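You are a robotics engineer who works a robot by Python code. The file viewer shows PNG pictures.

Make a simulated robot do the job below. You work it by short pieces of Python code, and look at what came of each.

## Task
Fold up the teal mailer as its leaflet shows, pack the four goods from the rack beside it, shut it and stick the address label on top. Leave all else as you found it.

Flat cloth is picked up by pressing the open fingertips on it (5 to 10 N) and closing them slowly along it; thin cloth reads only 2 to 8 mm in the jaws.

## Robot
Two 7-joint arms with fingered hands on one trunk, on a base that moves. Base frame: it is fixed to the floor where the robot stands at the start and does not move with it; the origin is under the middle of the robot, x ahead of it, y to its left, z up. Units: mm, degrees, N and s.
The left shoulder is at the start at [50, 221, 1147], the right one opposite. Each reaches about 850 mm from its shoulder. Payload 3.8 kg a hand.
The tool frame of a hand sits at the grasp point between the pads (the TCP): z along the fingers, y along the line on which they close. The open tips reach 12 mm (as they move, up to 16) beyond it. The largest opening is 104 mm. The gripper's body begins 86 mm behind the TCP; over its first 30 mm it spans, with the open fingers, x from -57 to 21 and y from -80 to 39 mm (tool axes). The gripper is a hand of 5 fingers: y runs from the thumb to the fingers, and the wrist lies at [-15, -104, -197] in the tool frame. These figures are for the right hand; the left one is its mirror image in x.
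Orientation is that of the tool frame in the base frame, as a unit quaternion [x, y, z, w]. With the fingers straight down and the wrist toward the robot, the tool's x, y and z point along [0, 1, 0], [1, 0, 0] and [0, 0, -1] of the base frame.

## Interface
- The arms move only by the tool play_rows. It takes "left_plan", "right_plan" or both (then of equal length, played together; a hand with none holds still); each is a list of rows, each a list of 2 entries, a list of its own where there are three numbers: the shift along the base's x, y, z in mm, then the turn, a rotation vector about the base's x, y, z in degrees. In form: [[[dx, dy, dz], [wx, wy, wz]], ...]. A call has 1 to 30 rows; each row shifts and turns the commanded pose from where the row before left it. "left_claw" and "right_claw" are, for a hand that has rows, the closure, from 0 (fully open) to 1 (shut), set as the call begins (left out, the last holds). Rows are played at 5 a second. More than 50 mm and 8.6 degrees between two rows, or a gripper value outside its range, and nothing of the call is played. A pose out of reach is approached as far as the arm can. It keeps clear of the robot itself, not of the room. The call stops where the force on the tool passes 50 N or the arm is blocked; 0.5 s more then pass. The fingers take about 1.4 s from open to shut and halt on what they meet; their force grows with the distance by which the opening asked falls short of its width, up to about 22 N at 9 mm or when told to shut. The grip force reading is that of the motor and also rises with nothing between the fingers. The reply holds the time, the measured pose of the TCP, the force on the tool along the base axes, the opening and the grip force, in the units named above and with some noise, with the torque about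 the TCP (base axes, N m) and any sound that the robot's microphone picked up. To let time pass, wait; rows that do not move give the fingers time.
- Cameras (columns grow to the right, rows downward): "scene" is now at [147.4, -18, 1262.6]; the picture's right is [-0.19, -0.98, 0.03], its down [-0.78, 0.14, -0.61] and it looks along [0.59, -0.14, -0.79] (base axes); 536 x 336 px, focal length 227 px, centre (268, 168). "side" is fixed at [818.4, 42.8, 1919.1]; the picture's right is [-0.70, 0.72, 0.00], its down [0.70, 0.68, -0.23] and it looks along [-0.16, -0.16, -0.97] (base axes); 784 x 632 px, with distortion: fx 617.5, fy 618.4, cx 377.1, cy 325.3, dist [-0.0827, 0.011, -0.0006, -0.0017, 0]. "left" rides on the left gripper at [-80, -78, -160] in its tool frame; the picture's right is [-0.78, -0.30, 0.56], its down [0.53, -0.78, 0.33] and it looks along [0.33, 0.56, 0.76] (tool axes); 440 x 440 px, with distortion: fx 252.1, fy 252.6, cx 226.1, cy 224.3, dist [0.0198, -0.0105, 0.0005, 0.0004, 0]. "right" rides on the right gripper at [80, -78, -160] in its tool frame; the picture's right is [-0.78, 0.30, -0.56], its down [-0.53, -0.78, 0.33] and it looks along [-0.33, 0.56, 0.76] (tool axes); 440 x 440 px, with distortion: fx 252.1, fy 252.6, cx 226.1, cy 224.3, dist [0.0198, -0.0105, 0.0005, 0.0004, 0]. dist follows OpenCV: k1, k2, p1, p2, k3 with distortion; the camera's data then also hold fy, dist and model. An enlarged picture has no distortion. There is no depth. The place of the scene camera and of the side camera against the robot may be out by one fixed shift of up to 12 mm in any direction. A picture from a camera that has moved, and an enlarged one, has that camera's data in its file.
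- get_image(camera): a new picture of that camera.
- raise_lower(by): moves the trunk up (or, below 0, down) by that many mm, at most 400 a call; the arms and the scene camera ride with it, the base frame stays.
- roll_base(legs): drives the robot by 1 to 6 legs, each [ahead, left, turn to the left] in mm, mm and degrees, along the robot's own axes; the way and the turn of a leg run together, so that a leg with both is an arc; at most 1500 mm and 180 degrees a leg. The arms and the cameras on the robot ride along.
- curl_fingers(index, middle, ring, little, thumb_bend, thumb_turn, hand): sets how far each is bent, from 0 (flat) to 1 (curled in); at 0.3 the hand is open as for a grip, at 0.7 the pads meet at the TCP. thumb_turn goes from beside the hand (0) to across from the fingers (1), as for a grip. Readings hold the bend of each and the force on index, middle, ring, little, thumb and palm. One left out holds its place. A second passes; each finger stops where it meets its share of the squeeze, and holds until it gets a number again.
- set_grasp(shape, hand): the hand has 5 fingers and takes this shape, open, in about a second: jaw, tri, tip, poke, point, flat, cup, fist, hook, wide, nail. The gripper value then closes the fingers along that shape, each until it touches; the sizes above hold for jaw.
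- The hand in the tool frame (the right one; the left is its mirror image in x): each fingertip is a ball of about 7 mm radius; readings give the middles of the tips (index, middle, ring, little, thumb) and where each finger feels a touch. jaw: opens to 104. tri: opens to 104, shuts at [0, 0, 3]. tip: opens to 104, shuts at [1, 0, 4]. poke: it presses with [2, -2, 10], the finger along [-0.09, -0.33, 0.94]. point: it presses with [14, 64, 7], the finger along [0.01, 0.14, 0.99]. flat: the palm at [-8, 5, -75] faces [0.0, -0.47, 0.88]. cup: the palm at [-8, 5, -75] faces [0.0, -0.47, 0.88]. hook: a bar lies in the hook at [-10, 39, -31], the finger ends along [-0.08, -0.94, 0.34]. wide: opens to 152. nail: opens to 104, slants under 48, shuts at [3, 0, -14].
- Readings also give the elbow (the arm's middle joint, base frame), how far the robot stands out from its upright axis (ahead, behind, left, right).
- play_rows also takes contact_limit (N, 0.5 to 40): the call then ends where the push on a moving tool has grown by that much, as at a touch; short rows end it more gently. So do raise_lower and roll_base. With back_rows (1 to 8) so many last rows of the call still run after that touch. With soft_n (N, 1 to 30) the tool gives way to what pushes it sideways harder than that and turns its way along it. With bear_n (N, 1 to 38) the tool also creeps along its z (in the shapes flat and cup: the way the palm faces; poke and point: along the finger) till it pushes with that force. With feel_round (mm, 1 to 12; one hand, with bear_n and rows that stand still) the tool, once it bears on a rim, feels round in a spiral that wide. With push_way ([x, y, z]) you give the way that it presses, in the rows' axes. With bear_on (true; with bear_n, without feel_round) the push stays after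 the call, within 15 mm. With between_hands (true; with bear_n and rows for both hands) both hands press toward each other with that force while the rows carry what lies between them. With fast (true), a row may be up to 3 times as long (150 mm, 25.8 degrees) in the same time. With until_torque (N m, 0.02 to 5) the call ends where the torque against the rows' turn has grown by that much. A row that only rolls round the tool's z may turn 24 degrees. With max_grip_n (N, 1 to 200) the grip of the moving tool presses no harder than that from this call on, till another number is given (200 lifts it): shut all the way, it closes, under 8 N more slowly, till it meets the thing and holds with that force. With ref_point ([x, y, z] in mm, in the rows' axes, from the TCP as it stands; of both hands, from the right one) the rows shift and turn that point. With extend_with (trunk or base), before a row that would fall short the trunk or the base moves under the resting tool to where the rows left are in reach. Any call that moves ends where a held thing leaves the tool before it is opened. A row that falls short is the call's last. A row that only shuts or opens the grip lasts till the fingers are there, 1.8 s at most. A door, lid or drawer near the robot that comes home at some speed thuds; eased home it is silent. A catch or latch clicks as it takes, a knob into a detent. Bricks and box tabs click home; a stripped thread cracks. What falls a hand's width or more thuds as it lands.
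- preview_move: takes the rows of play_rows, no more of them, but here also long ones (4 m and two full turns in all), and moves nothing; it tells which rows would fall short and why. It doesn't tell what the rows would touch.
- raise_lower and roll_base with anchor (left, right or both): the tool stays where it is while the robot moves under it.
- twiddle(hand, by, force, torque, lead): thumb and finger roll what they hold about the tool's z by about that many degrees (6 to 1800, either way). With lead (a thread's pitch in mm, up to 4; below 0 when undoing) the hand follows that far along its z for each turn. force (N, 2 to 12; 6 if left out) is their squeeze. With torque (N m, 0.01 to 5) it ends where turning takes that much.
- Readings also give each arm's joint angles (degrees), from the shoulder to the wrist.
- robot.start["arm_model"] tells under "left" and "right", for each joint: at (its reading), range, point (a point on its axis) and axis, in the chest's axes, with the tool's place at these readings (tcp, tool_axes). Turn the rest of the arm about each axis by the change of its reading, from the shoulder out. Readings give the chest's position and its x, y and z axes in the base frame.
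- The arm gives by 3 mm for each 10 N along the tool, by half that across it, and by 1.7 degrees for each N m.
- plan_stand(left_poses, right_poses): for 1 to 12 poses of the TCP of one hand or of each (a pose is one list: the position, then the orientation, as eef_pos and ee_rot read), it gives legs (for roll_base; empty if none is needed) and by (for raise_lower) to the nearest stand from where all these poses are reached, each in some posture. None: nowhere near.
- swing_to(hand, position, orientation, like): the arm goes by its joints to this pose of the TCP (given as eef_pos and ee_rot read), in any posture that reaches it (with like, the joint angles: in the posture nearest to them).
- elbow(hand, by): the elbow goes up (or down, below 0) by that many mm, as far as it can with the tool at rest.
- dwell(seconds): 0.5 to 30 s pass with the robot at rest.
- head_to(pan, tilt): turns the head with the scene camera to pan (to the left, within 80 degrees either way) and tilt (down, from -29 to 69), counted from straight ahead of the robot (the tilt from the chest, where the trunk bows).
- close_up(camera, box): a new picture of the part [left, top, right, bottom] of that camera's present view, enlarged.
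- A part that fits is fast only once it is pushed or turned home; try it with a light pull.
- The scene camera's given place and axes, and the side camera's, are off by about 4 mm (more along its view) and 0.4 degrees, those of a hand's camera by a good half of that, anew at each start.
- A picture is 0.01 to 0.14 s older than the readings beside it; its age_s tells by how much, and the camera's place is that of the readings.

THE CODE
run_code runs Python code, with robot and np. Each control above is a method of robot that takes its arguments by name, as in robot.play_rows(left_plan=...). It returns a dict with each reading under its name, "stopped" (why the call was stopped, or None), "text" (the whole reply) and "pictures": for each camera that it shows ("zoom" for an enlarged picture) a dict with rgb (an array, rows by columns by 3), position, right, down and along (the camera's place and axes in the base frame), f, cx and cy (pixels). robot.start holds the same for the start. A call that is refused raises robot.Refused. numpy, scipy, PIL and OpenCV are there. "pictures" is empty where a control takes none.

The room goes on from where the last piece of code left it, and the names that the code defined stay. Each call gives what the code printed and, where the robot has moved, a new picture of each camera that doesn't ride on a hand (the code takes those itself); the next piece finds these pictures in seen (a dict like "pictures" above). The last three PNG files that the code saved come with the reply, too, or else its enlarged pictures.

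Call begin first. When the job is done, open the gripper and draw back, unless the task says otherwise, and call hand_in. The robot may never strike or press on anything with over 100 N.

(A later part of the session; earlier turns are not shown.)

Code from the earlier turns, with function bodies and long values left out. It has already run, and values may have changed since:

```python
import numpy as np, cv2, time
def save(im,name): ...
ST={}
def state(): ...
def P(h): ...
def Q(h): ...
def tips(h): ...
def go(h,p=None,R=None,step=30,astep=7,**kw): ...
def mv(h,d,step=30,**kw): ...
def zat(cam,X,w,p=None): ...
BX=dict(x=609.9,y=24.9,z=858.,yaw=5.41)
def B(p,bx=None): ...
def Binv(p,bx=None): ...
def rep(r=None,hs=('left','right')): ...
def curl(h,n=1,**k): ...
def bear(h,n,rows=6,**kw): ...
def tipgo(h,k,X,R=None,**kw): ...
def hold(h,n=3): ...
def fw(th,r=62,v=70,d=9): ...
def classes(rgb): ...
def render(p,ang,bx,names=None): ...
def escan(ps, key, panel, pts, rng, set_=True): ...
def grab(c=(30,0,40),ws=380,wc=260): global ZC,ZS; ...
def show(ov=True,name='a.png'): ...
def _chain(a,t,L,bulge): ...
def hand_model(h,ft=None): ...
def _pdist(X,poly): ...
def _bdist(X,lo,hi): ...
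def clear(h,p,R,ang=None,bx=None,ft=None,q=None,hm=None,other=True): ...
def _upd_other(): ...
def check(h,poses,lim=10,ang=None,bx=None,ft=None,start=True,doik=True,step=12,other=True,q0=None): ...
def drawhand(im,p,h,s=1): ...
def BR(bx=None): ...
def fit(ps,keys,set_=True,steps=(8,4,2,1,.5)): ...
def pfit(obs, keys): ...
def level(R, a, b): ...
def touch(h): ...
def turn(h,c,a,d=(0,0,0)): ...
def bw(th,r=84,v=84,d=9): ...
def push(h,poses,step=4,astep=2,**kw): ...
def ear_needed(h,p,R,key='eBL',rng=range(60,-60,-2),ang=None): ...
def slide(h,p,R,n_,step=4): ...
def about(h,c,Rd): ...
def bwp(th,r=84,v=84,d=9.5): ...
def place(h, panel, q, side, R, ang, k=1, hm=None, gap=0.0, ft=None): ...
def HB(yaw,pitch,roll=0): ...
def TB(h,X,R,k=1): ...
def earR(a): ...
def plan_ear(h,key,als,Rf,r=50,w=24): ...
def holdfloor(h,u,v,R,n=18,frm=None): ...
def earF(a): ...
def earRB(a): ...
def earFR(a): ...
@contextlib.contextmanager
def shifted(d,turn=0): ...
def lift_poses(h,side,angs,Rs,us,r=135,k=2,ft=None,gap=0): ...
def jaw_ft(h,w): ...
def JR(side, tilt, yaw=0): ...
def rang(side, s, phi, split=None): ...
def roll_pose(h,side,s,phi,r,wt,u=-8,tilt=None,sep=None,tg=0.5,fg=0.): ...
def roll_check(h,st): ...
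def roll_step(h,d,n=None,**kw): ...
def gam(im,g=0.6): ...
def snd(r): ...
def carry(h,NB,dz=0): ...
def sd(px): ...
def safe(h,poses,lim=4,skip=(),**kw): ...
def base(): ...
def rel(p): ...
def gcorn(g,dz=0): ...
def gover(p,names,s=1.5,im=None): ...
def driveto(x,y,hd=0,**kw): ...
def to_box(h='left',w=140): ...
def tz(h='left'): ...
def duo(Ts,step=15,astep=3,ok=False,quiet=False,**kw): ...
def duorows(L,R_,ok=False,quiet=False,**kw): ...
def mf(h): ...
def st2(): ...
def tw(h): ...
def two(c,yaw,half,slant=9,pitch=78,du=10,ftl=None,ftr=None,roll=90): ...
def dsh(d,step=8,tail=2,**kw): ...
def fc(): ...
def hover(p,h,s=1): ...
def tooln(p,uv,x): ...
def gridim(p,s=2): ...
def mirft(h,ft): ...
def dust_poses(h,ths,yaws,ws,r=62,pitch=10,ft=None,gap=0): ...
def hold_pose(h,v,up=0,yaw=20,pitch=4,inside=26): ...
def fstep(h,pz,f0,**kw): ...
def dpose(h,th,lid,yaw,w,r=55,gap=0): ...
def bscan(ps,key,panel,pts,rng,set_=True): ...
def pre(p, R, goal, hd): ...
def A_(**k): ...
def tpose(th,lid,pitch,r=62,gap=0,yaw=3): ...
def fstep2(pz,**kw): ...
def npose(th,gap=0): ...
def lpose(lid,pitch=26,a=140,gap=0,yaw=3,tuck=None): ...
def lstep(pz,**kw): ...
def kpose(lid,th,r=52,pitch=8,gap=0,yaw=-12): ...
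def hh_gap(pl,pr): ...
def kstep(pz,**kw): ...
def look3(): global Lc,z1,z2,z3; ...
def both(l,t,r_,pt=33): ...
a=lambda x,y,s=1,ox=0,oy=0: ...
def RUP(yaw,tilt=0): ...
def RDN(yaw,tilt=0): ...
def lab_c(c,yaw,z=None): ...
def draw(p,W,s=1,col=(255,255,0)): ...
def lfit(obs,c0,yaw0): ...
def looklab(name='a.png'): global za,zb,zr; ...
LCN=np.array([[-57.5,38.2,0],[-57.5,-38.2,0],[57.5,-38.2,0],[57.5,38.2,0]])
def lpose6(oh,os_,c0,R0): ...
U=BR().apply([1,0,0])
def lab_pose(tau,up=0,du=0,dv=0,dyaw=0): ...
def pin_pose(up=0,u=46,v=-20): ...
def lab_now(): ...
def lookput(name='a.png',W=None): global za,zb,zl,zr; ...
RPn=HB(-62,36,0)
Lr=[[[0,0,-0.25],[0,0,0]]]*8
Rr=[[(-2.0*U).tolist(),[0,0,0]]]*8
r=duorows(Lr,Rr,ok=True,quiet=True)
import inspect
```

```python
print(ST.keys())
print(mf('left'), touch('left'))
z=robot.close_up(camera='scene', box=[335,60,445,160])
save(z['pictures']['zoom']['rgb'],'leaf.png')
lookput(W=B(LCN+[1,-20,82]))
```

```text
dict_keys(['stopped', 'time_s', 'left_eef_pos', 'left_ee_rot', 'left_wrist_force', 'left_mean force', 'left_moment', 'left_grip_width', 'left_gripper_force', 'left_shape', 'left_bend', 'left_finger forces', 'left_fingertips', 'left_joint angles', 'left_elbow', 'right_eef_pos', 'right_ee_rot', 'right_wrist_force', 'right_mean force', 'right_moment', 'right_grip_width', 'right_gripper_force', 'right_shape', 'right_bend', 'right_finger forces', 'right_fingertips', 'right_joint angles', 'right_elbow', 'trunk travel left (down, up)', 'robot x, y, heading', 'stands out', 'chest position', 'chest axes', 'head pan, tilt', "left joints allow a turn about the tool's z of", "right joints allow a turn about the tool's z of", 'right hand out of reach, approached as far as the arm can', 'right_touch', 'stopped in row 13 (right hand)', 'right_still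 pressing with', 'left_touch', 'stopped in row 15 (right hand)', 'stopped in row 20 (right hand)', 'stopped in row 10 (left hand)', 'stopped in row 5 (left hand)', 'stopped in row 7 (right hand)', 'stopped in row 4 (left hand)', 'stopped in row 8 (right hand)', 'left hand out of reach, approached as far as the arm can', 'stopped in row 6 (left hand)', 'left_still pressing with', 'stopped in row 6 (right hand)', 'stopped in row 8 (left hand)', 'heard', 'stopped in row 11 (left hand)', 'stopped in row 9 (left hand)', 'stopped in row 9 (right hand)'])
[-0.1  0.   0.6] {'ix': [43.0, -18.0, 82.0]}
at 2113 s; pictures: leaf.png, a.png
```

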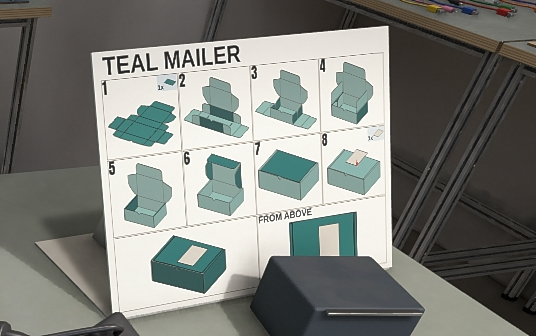

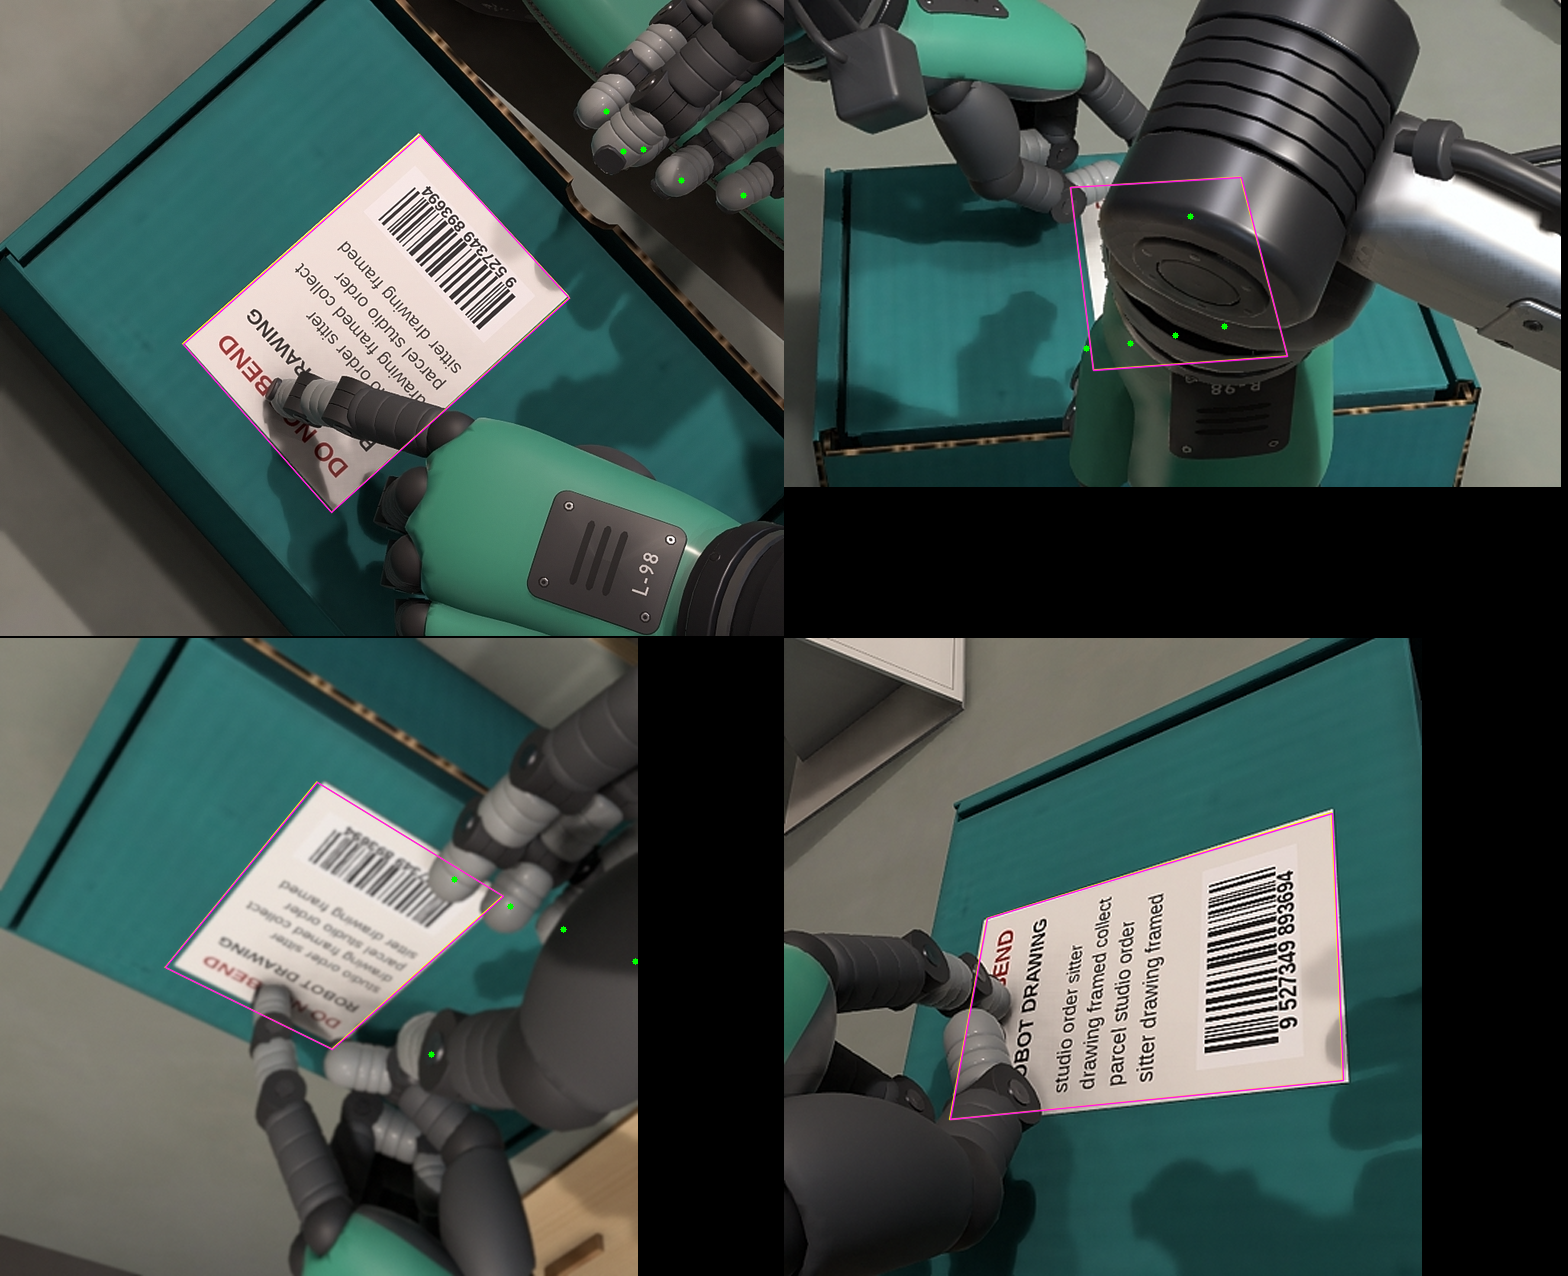

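```python
r=bear('left',7,rows=10,push_way=[0,0,-1])
state(); print(mf('left'), touch('left'), Binv(P('left')), ST.get('heard'))
print(r['text'][:600] if r else None)
lookput(W=B(LCN+[1,-20,82]))
```

```text
> left hand out of reach, approached as far as the arm can: row 8 (row 8: the arm is stretched; short by 0.0 mm and 0.0 degrees)
l p [614.  201.2 930.6] F [0.6 1.8 6.8] w 0.0 ff [7.0, 0.1, 0.1, 0.0, 0.0, 0.1] q [78, -12, -59, 12, 90, -55, -59]
r p [488.1 151.  992.9] F [ 0.7 -0.4 -0.4] w 27.4 ff [0.1, 0.0, 0.0, 0.0, 0.0, 0.0] q [47, 34, -53, 115, 32, -99, -118]
Traceback (most recent call last):
  File "code255", line 1, in <module>
    r=bear('left',7,rows=10,push_way=[0,0,-1])
Halt: None
at 2115 s; pictures: scene, side
```

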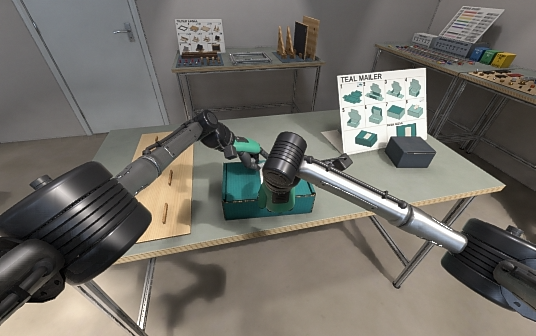

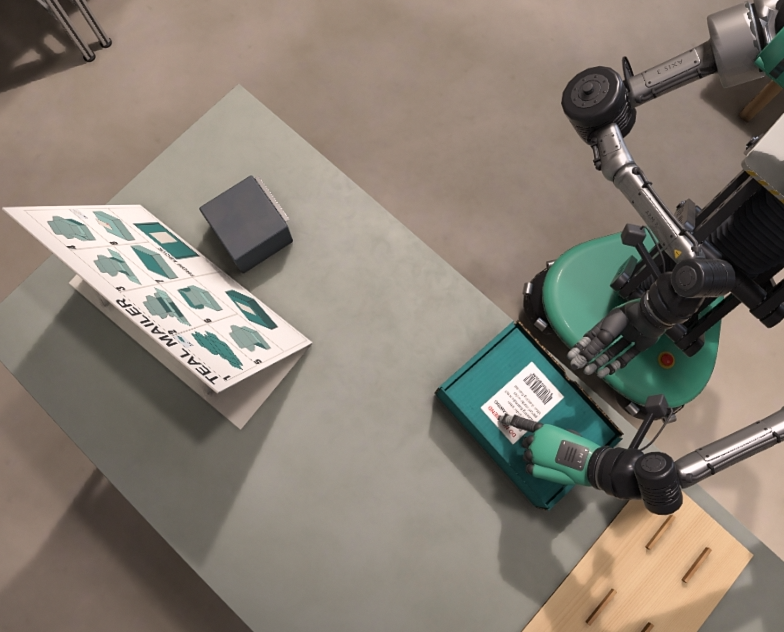

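```python
r=robot.dwell(seconds=1.5); state(); print(mf('left'), touch('left'), r.get('heard'))
go('left',pin_pose(12,42,-20),RPn,step=6,ok=True)
go('left',pin_pose(12,1,-20),RPn,step=15,ok=True)
state(); print(mf('left'), touch('left'))
lookput(W=B(LCN+[1,-20,82]))
```

```text
[-0.   1.   7.4] {'ix': [44.0, -20.0, 80.0]} None
Traceback (most recent call last):
  File "code256", line 2, in <module>
    go('left',pin_pose(12,42,-20),RPn,step=6,ok=True)
    ~~^^^^^^^^^^^^^^^^^^^^^^^^^^^^^^^^^^^^^^^^^^^^^^^
ValueError: setting an array element with a sequence. The requested array has an inhomogeneous shape after 1 dimensions. The detected shape was (2,) + inhomogeneous part.
at 2117 s; pictures: scene, side
```

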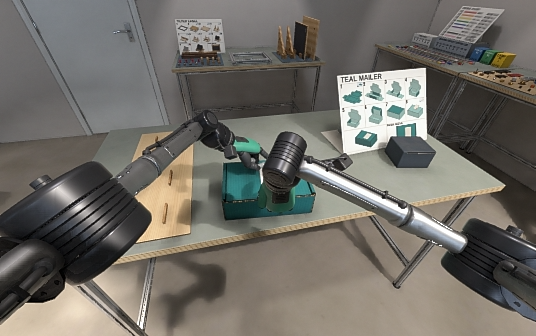

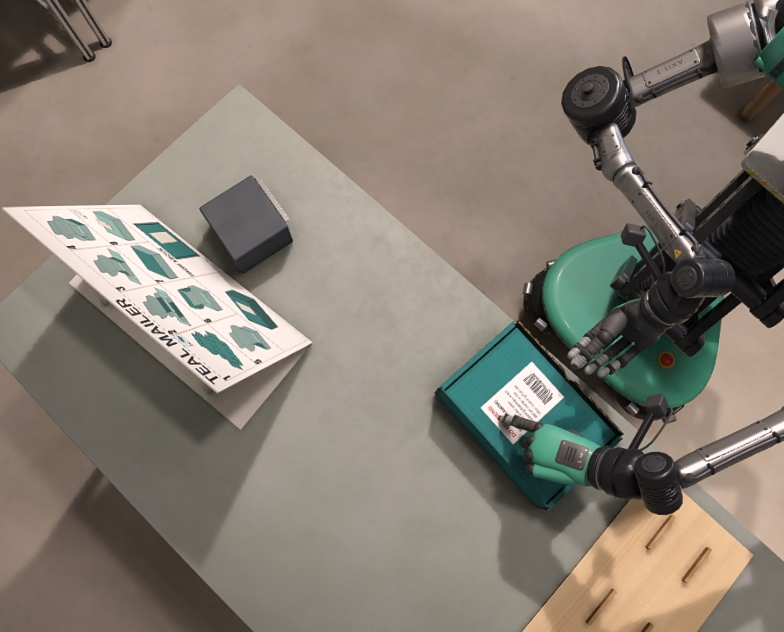

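```python
go('left',*pin_pose(12,42,-20),step=6,ok=True)
state(); print(Binv(P('right')), ST['right_elbow'])
mv('right',[-30,-150,40],step=25,ok=True)
go('left',*pin_pose(12,1,-20),step=15,ok=True)
state(); print(mf('left'), touch('left'))
lookput(W=B(LCN+[1,-20,82]))
```

```text
l p [614.6 199.9 947.6] F [0.1 1.1 0.9] w 95.8 ff [0.0, 0.1, 0.0, 0.0, 0.0, 0.1] q [79, -11, -59, 14, 86, -57, -55]
[-93.9 -19.9 140.5] [187.9, -80.8, 1072.1]
r p [ 456.9    2.7 1034.2] F [ 0.  -0.4 -0.6] w 27.4 ff [0.0, 0.1, 0.0, 0.1, 0.0, 0.1] q [38, 65, -36, 128, 51, -88, -126]
l p [571.9 204.5 952.2] F [-0.3 -0.6 -0.3] w 95.8 ff [0.0, 0.0, 0.0, 0.1, 0.0, 0.1] q [75, 10, -76, 55, 89, -52, -32]
[-0.2  0.1  0.2] {'ix': [1.0, -21.0, 100.0]}
at 2122 s; pictures: scene, side, a.png
```

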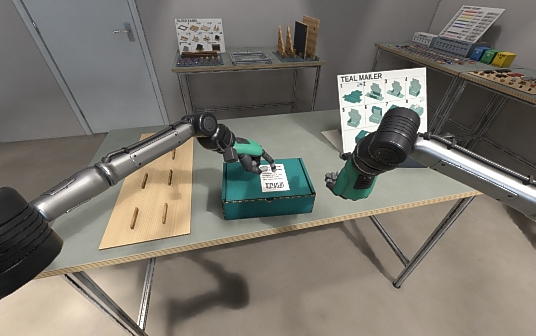

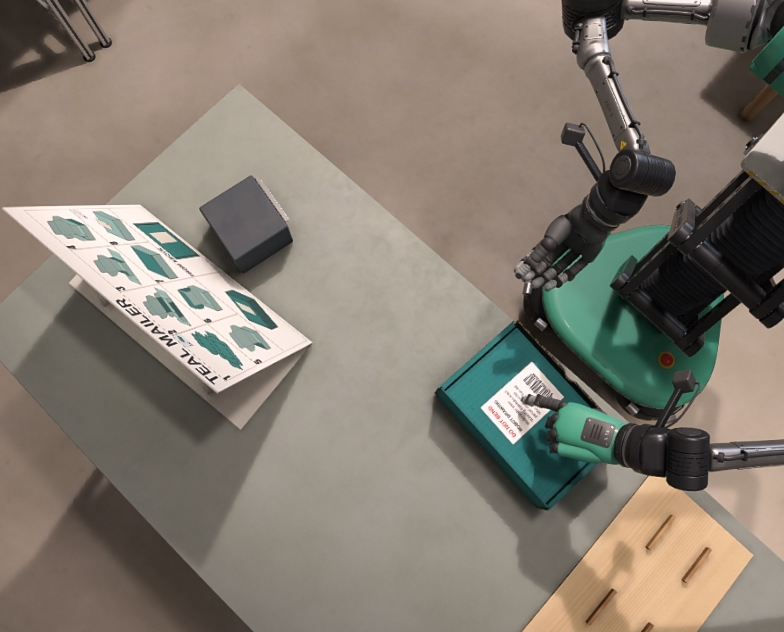

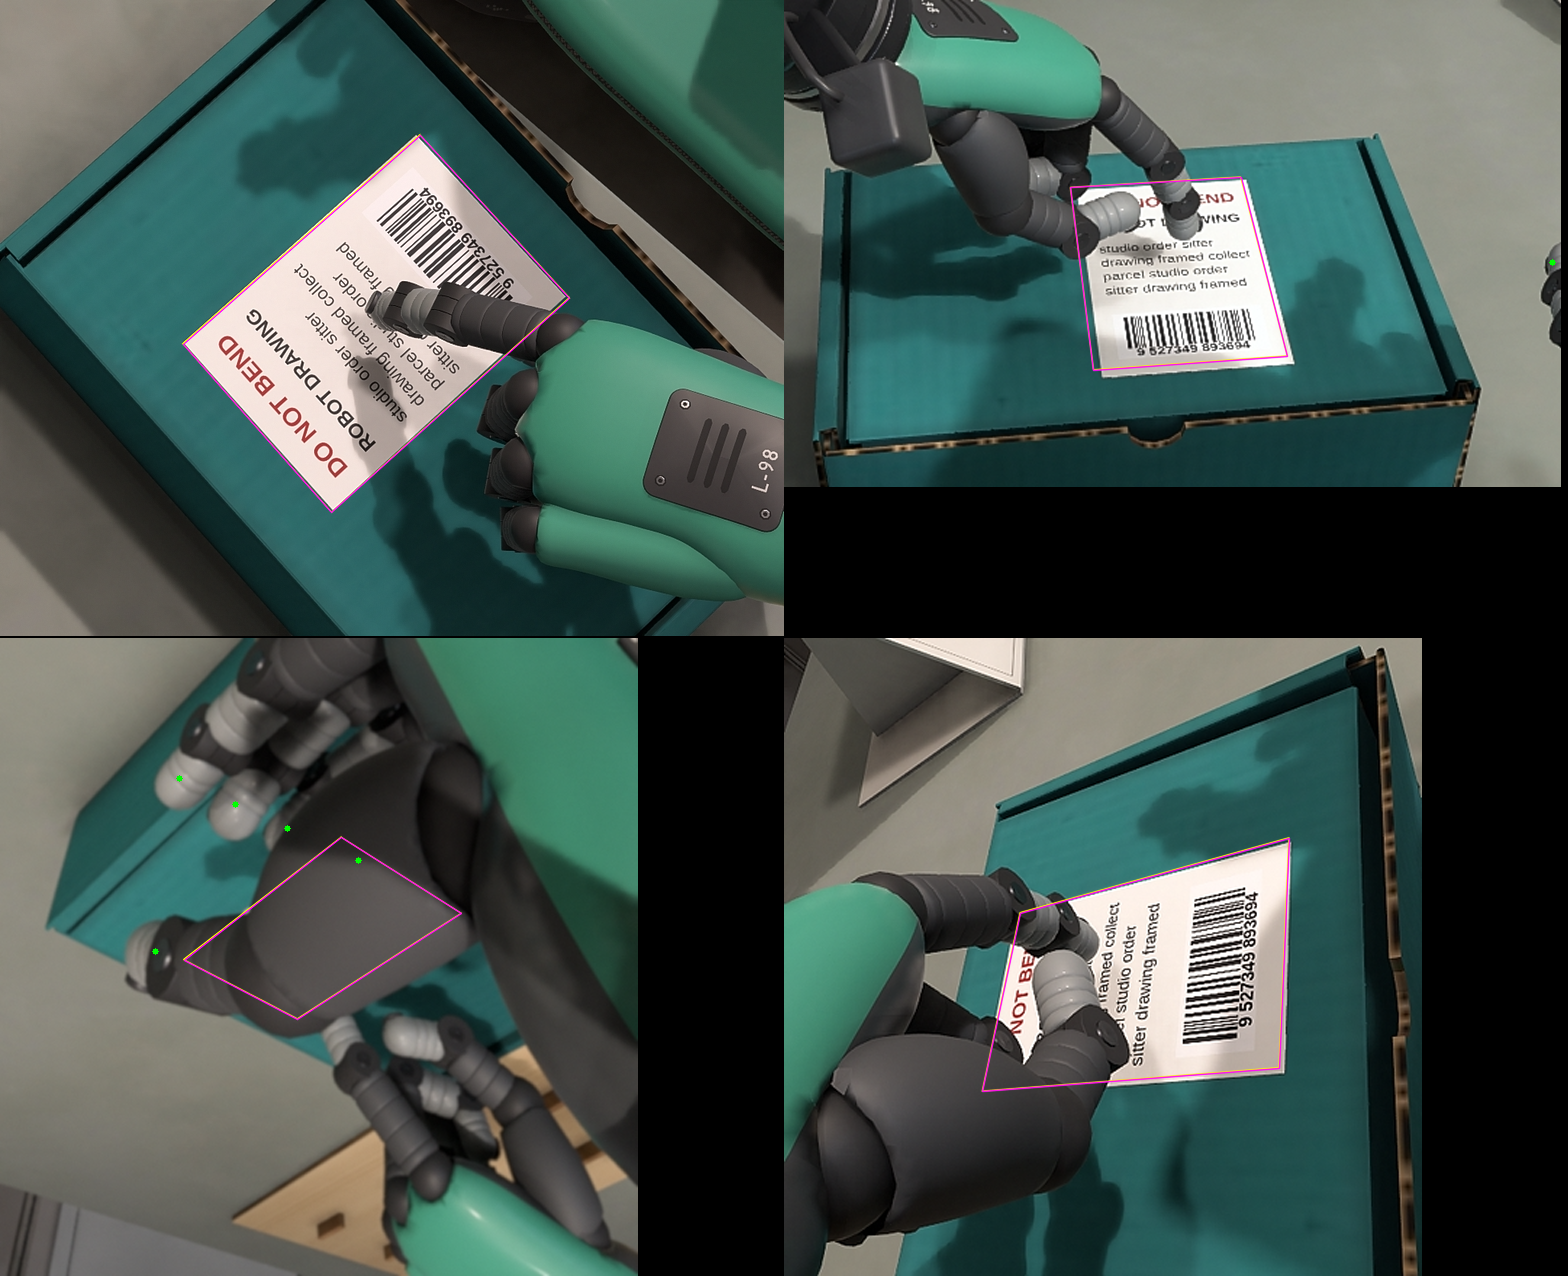

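```python
def press_at(u,v,n=7,t=8):
    go('left',*pin_pose(8,u,v),step=15,ok=True,quiet=True)
    go('left',*pin_pose(-3,u,v),step=4,ok=True,quiet=True)
    try: r=bear('left',n,rows=t,push_way=[0,0,-1],ok=True,quiet=True)
    except Exception as e: print('exc',e)
    r=robot.dwell(seconds=1.0); state()
    print((u,v),'F',mf('left'),touch('left'),'tip',np.round(Binv(tips('left')[0]),1),'heard',r.get('heard'), ST['left_finger forces'])
    p=Binv(tips('left')[0])
    go('left',*pin_pose(8,p[0],p[1]),step=5,ok=True,quiet=True)
print(tips('left'))
press_at(1,-20)
lookput(W=B(LCN+[1,-20,82]))
```

```text
[[ 581.1  141.6  957.3]
 [ 576.1  218.2 1008.1]
 [ 588.3  228.  1014.3]
 [ 600.7  231.8 1018.4]
 [ 565.4  170.8  980.9]]
(1, -20) F [-0.5  1.1  5.9] {'ix': [3.0, -24.0, 80.0]} tip [  2.  -22.7  84.9] heard None [6.4, 0.0, 0.1, 0.1, 0.0, 0.0]
at 2128 s; pictures: scene, side, a.png
```

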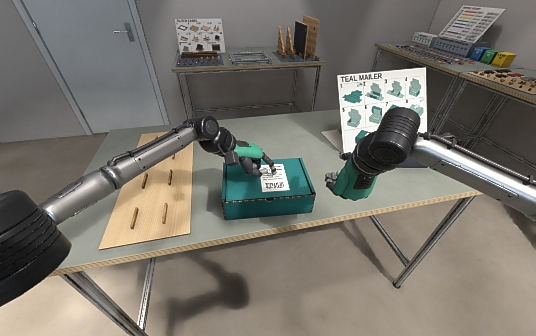

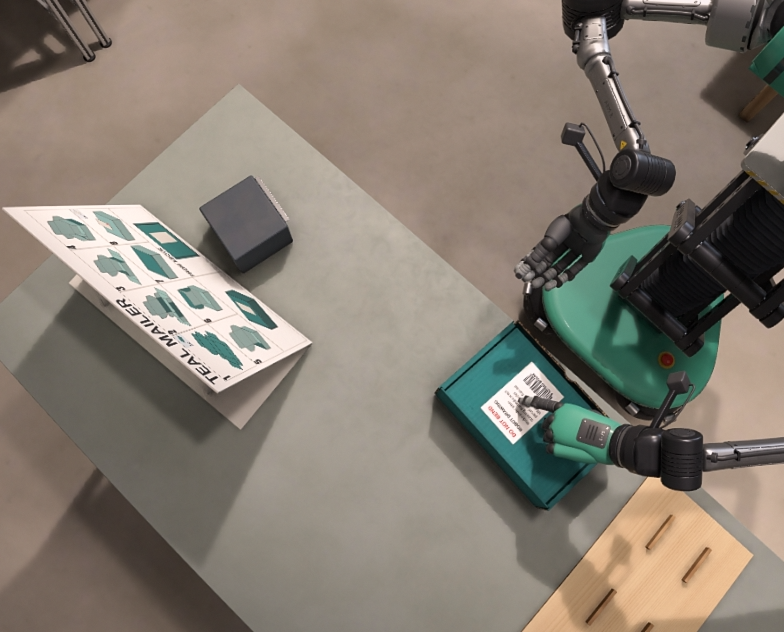

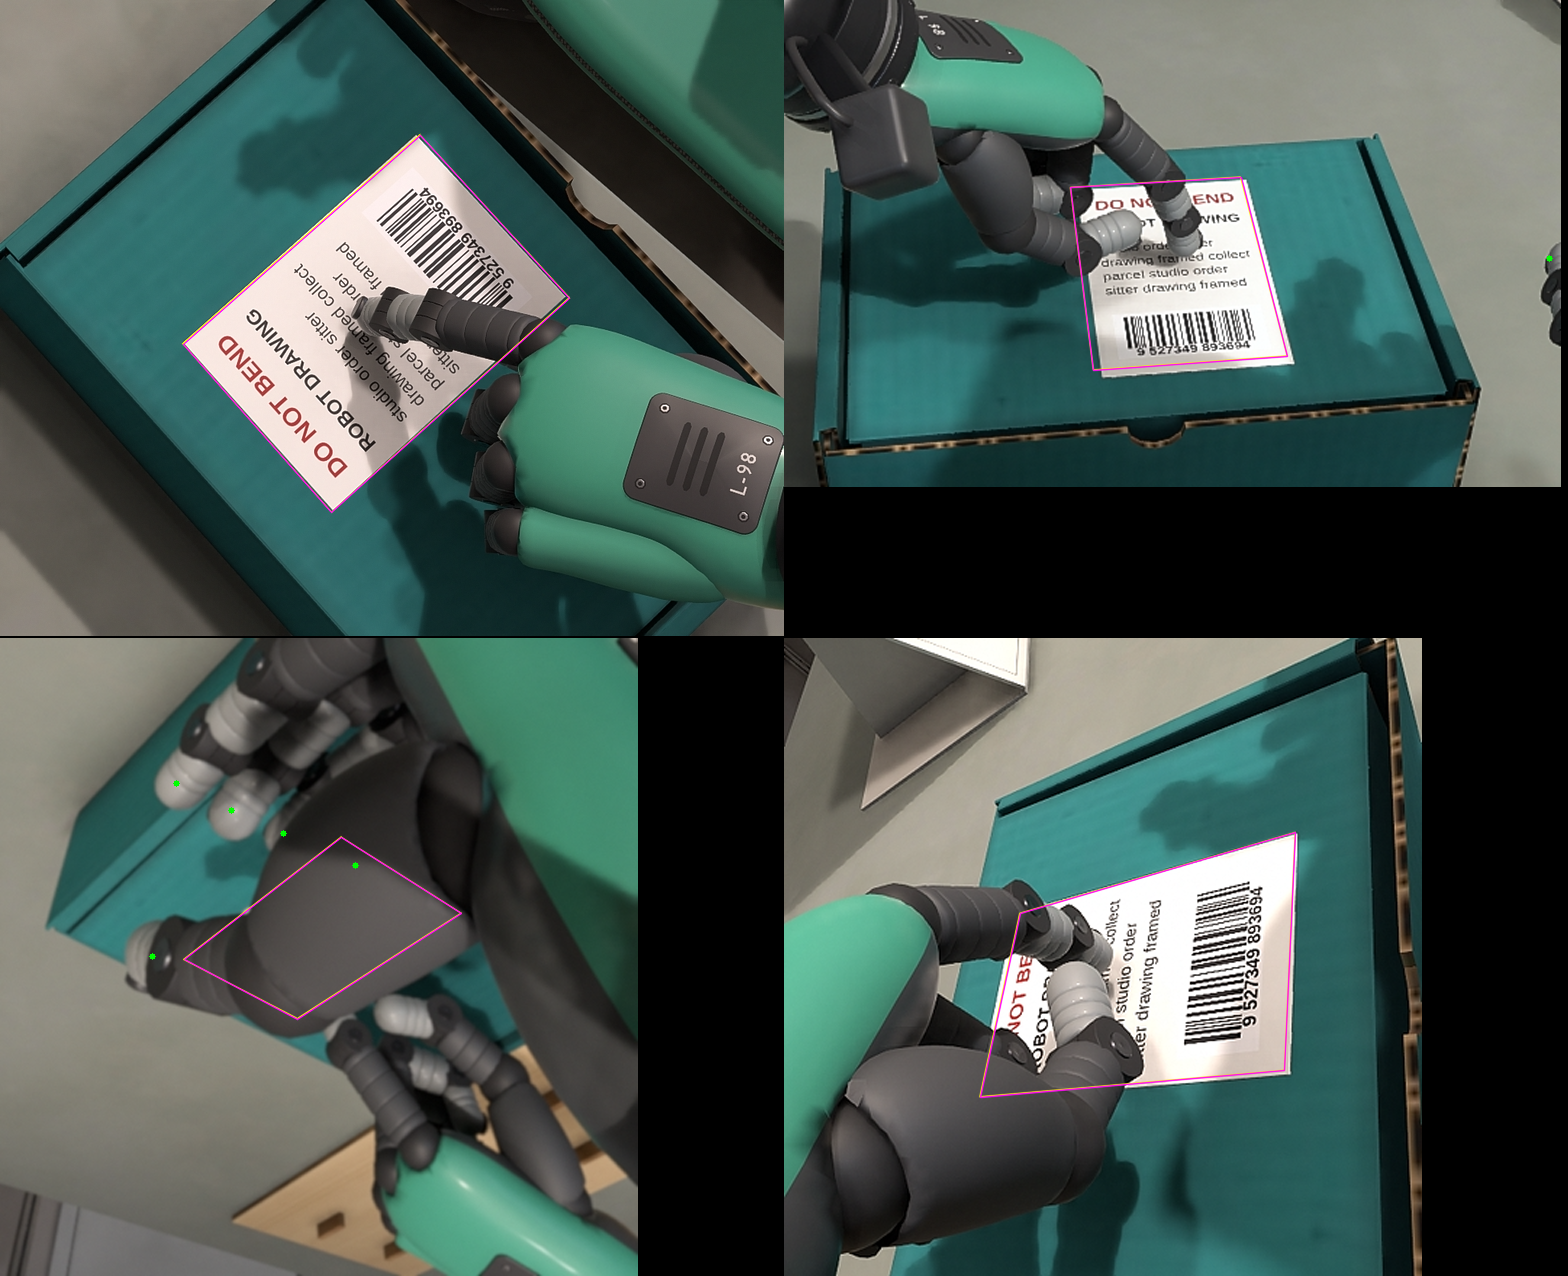

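```python
for (u,v) in [(-42,-20),(-42,-43),(-42,6),(0,6),(0,-43),(42,6)]:
    press_at(u,v,n=8,t=10)
lookput(W=B(LCN+[1,-20,82]))
```

```text
(-42, -20) F [-0.9  1.2  8. ] {'ix': [-40.0, -24.0, 77.0]} tip [-42.  -22.7  81.9] heard None [8.2, 0.0, 0.0, 0.0, 0.0, 0.1]
(-42, -43) F [-1.2  1.9  8.8] {'ix': [-40.0, -47.0, 80.0]} tip [-41.7 -45.5  85.3] heard None [8.8, 0.1, 0.1, 0.0, 0.0, 0.0]
(-42, 6) F [0.8 1.4 7.9] {'ix': [-43.0, 3.0, 79.0]} tip [-44.2   4.2  84. ] heard None [6.5, 0.0, 0.0, 0.0, 0.0, 0.0]
(0, 6) F [-0.5  1.4  8.6] {'ix': [2.0, 4.0, 79.0]} tip [ 1.1  6.5 84.8] heard None [8.0, 0.0, 0.0, 0.0, 0.1, 0.0]
(0, -43) F [-0.8  2.2  7.4] {'ix': [2.0, -45.0, 80.0]} tip [ -0.4 -42.5  84.2] heard None [7.9, 0.0, 0.0, 0.0, 0.0, 0.1]
(42, 6) F [-0.9  1.5  9.2] {'ix': [44.0, 3.0, 81.0]} tip [44.8  3.2 84.6] heard None [8.6, 0.1, 0.1, 0.0, 0.1, 0.0]
at 2172 s; pictures: scene, side, a.png
```

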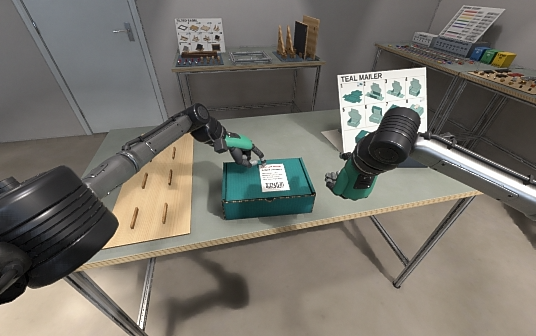

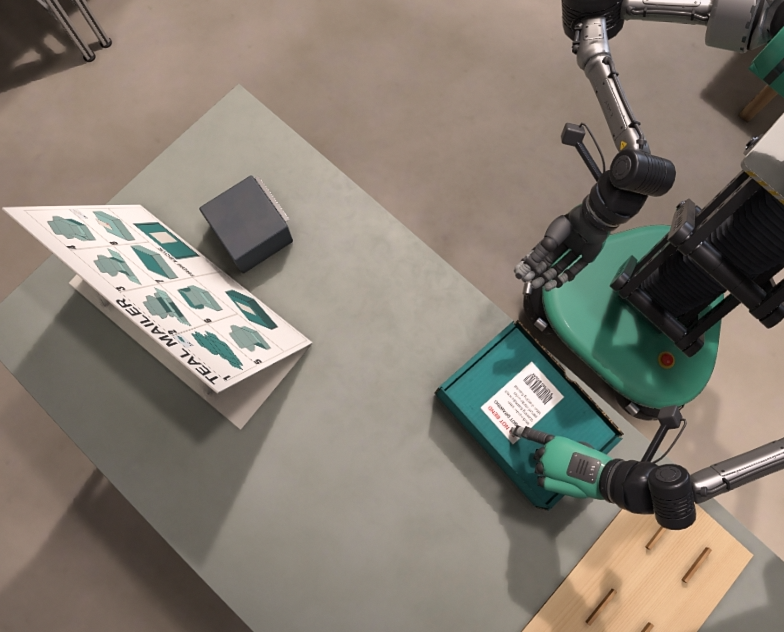

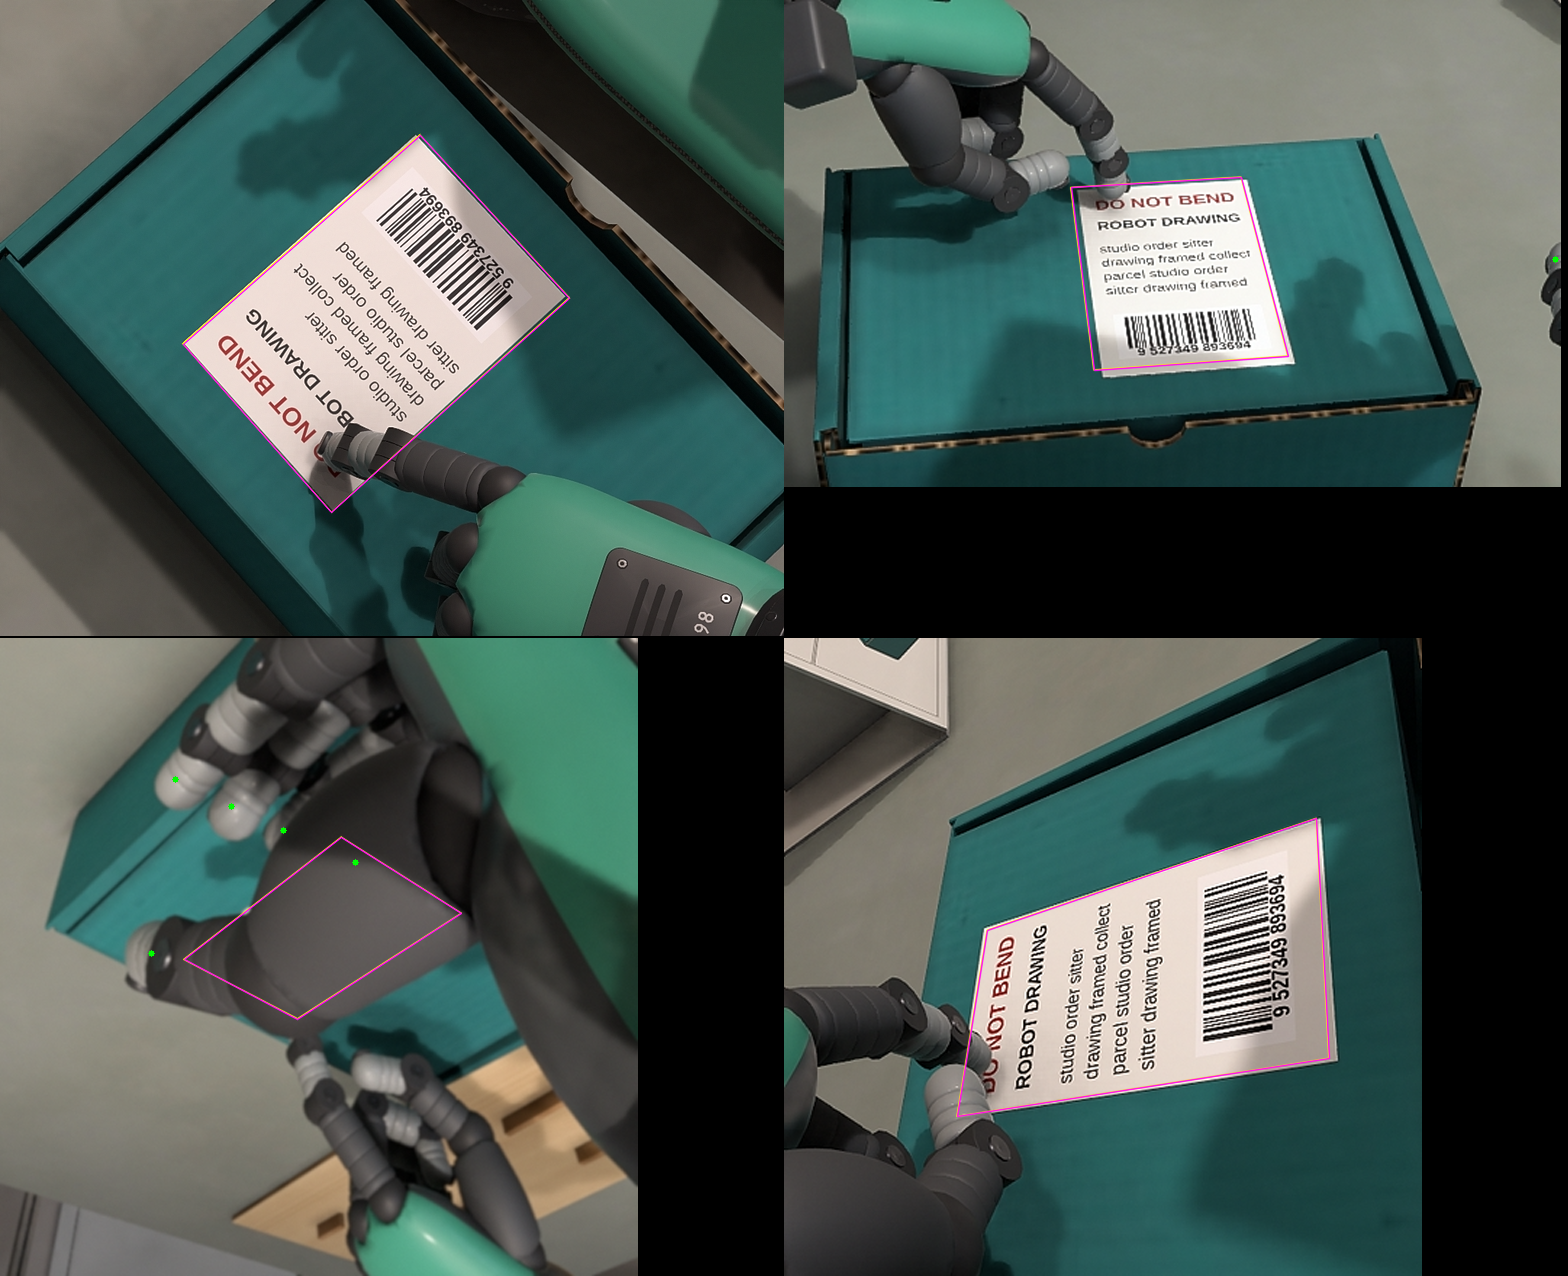

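```python
go('left',*pin_pose(55,20,-10),step=15,ok=True,quiet=True)
r=robot.raise_lower(by=-35); state(); print(r['stopped'], np.round(Binv(tips('left')[0]),1), ST['left_joint angles'])
pp,RR=pin_pose(8,42,-43)
print(robot.preview_move(left_plan=[[list(pp-P('left')),[0,0,0]],[[0,0,-18],[0,0,0]]])['text'][:500])
```

```text
None [ 19.4 -12.  114.4] [68.0, 1.5, -44.4, 53.2, 63.6, -69.0, -34.9]
every row is in reach
left fingertips at the last pose, as now bent (base frame): [[621.0, 114.0, 934.0], [616.0, 191.0, 986.0], [628.0, 200.0, 992.0], [639.0, 205.0, 996.0], [605.0, 143.0, 959.0]]
at 2175 s; pictures: scene, side
```

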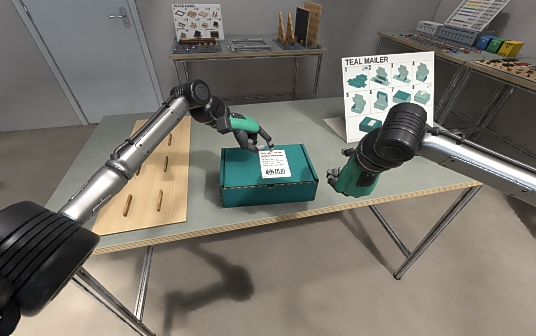

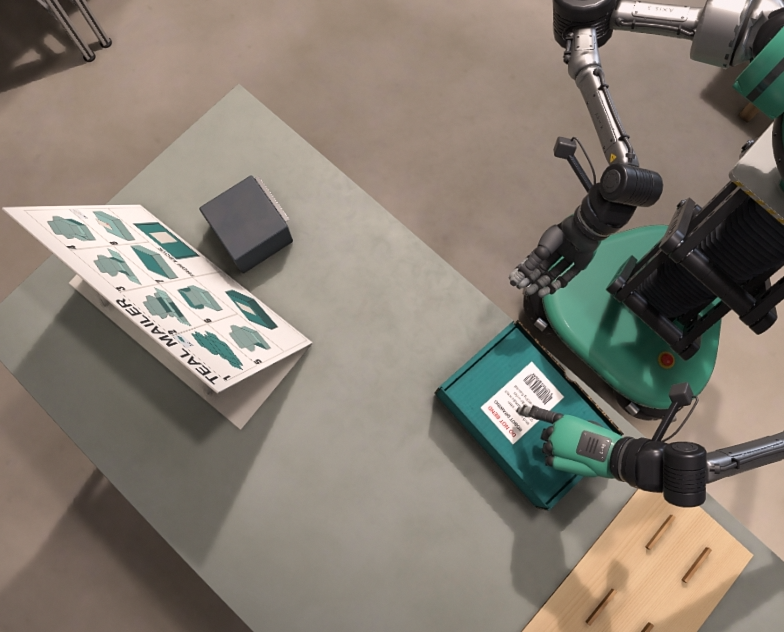

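```python
press_at(42,-43,n=8,t=10)
press_at(1,-20,n=11,t=12)
z0=zat('side',B([0,-20,82]),170)
# light rub test near the near end, sideways
go('left',*pin_pose(8,-35,-30),step=15,ok=True,quiet=True)
go('left',*pin_pose(-4,-35,-30),step=4,ok=True,quiet=True)
bear('left',2,rows=6,push_way=[0,0,-1],ok=True)
d=B([0,1.5,0])-B([0,0,0])
for k in range(2):
    r=robot.play_rows(left_plan=[[list(d),[0,0,0]]]*4,bear_n=2,push_way=[0,0,-1])
    state(); print(np.round(r['left_wrist_force'],1), np.round(Binv(tips('left')[0]),1), r['stopped'])
p=Binv(tips('left')[0])
go('left',*pin_pose(25,p[0],p[1]),step=6,ok=True,quiet=True)
z1=zat('side',B([0,-20,82]),170)
lookput(W=B(LCN+[1,-20,82]))
```

```text
(42, -43) F [-1.4  1.4  8. ] {'ix': [43.0, -45.0, 81.0]} tip [ 42.6 -44.4  85.7] heard None [7.7, 0.0, 0.0, 0.0, 0.0, 0.0]
(1, -20) F [-1.2  1.6 10.8] {'ix': [2.0, -22.0, 79.0]} tip [  0.9 -21.3  84.4] heard None [11.4, 0.1, 0.0, 0.0, 0.0, 0.1]
l p [535.4 198.2 930.9] F [-0.3 -0.7  0.3] w 0.0 ff [0.9, 0.0, 0.0, 0.1, 0.1, 0.0] q [71, 15, -69, 72, 76, -56, -19]
[-0.6 -0.2  1.2] [-34.1 -24.   84.4] None
[-0.5 -0.7  2.9] [-34.2 -19.1  84.1] None
at 2199 s; pictures: scene, side, a.png
```

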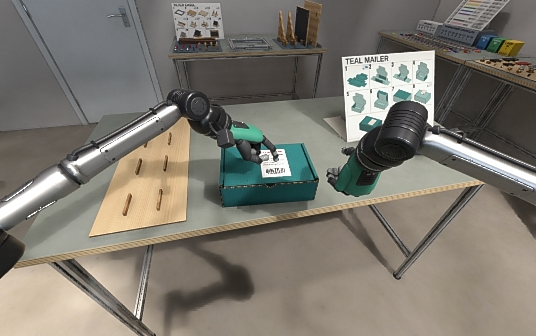

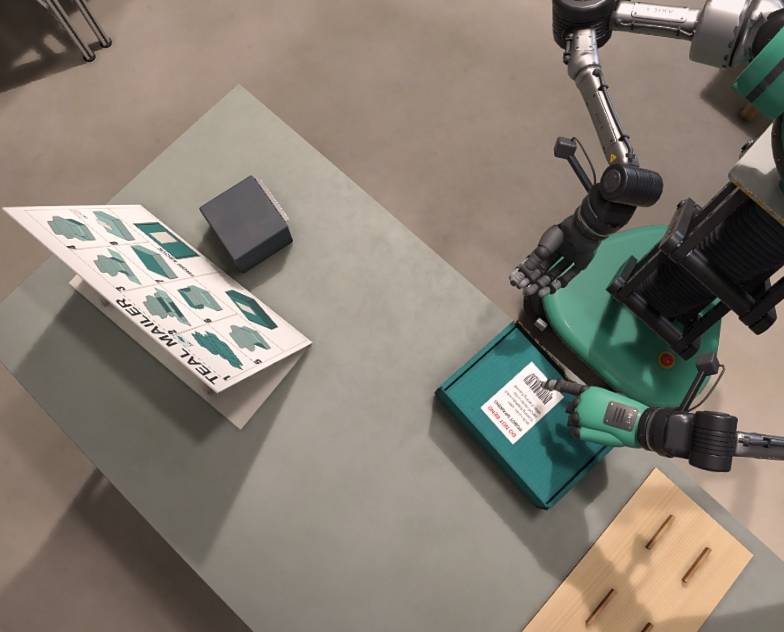

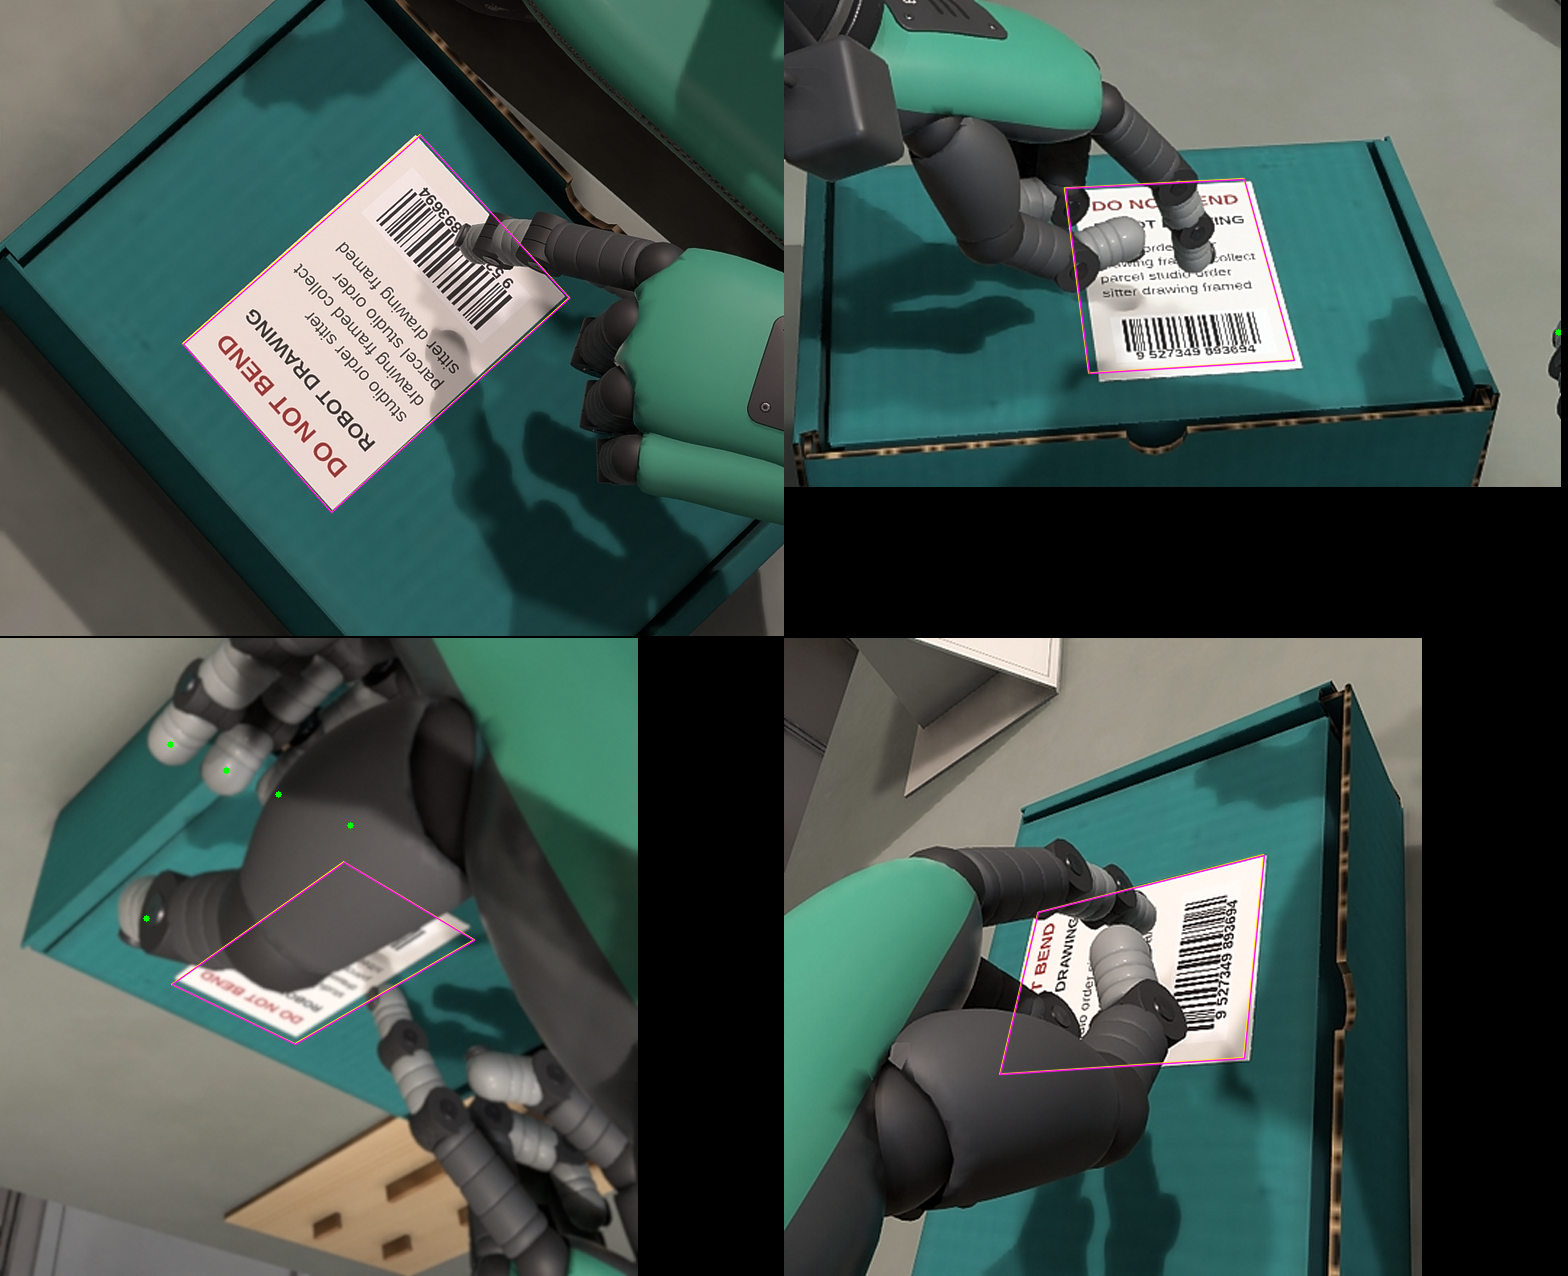

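```python
def stroke(u,v0=-46,v1=8,n=5):
    go('left',*pin_pose(8,u,v0),step=15,ok=True,quiet=True)
    go('left',*pin_pose(-5,u,v0),step=4,ok=True,quiet=True)
    bear('left',n,rows=7,push_way=[0,0,-1],ok=True,quiet=True)
    d=B([0,(v1-v0)/15,0])-B([0,0,0])
    for k in range(3):
        r=robot.play_rows(left_plan=[[list(d),[0,0,0]]]*5,bear_n=n,push_way=[0,0,-1])
        state(); print(u,np.round(r['left_wrist_force'],1), np.round(Binv(tips('left')[0]),1), r['stopped'], r.get('heard'))
    p=Binv(tips('left')[0])
    go('left',*pin_pose(10,p[0],p[1]),step=6,ok=True,quiet=True)
stroke(0)
lookput(W=B(LCN+[1,-20,82]))
```

```text
0 [-0.1 -2.3  5.2] [ -1.  -29.   84.2] None None
0 [-1.  -2.5  5.7] [-2.4 -9.4 84.5] None None
0 [-0.1 -1.6  4.6] [-0.6  7.5 83.9] None None
at 2210 s; pictures: scene, side, a.png
```

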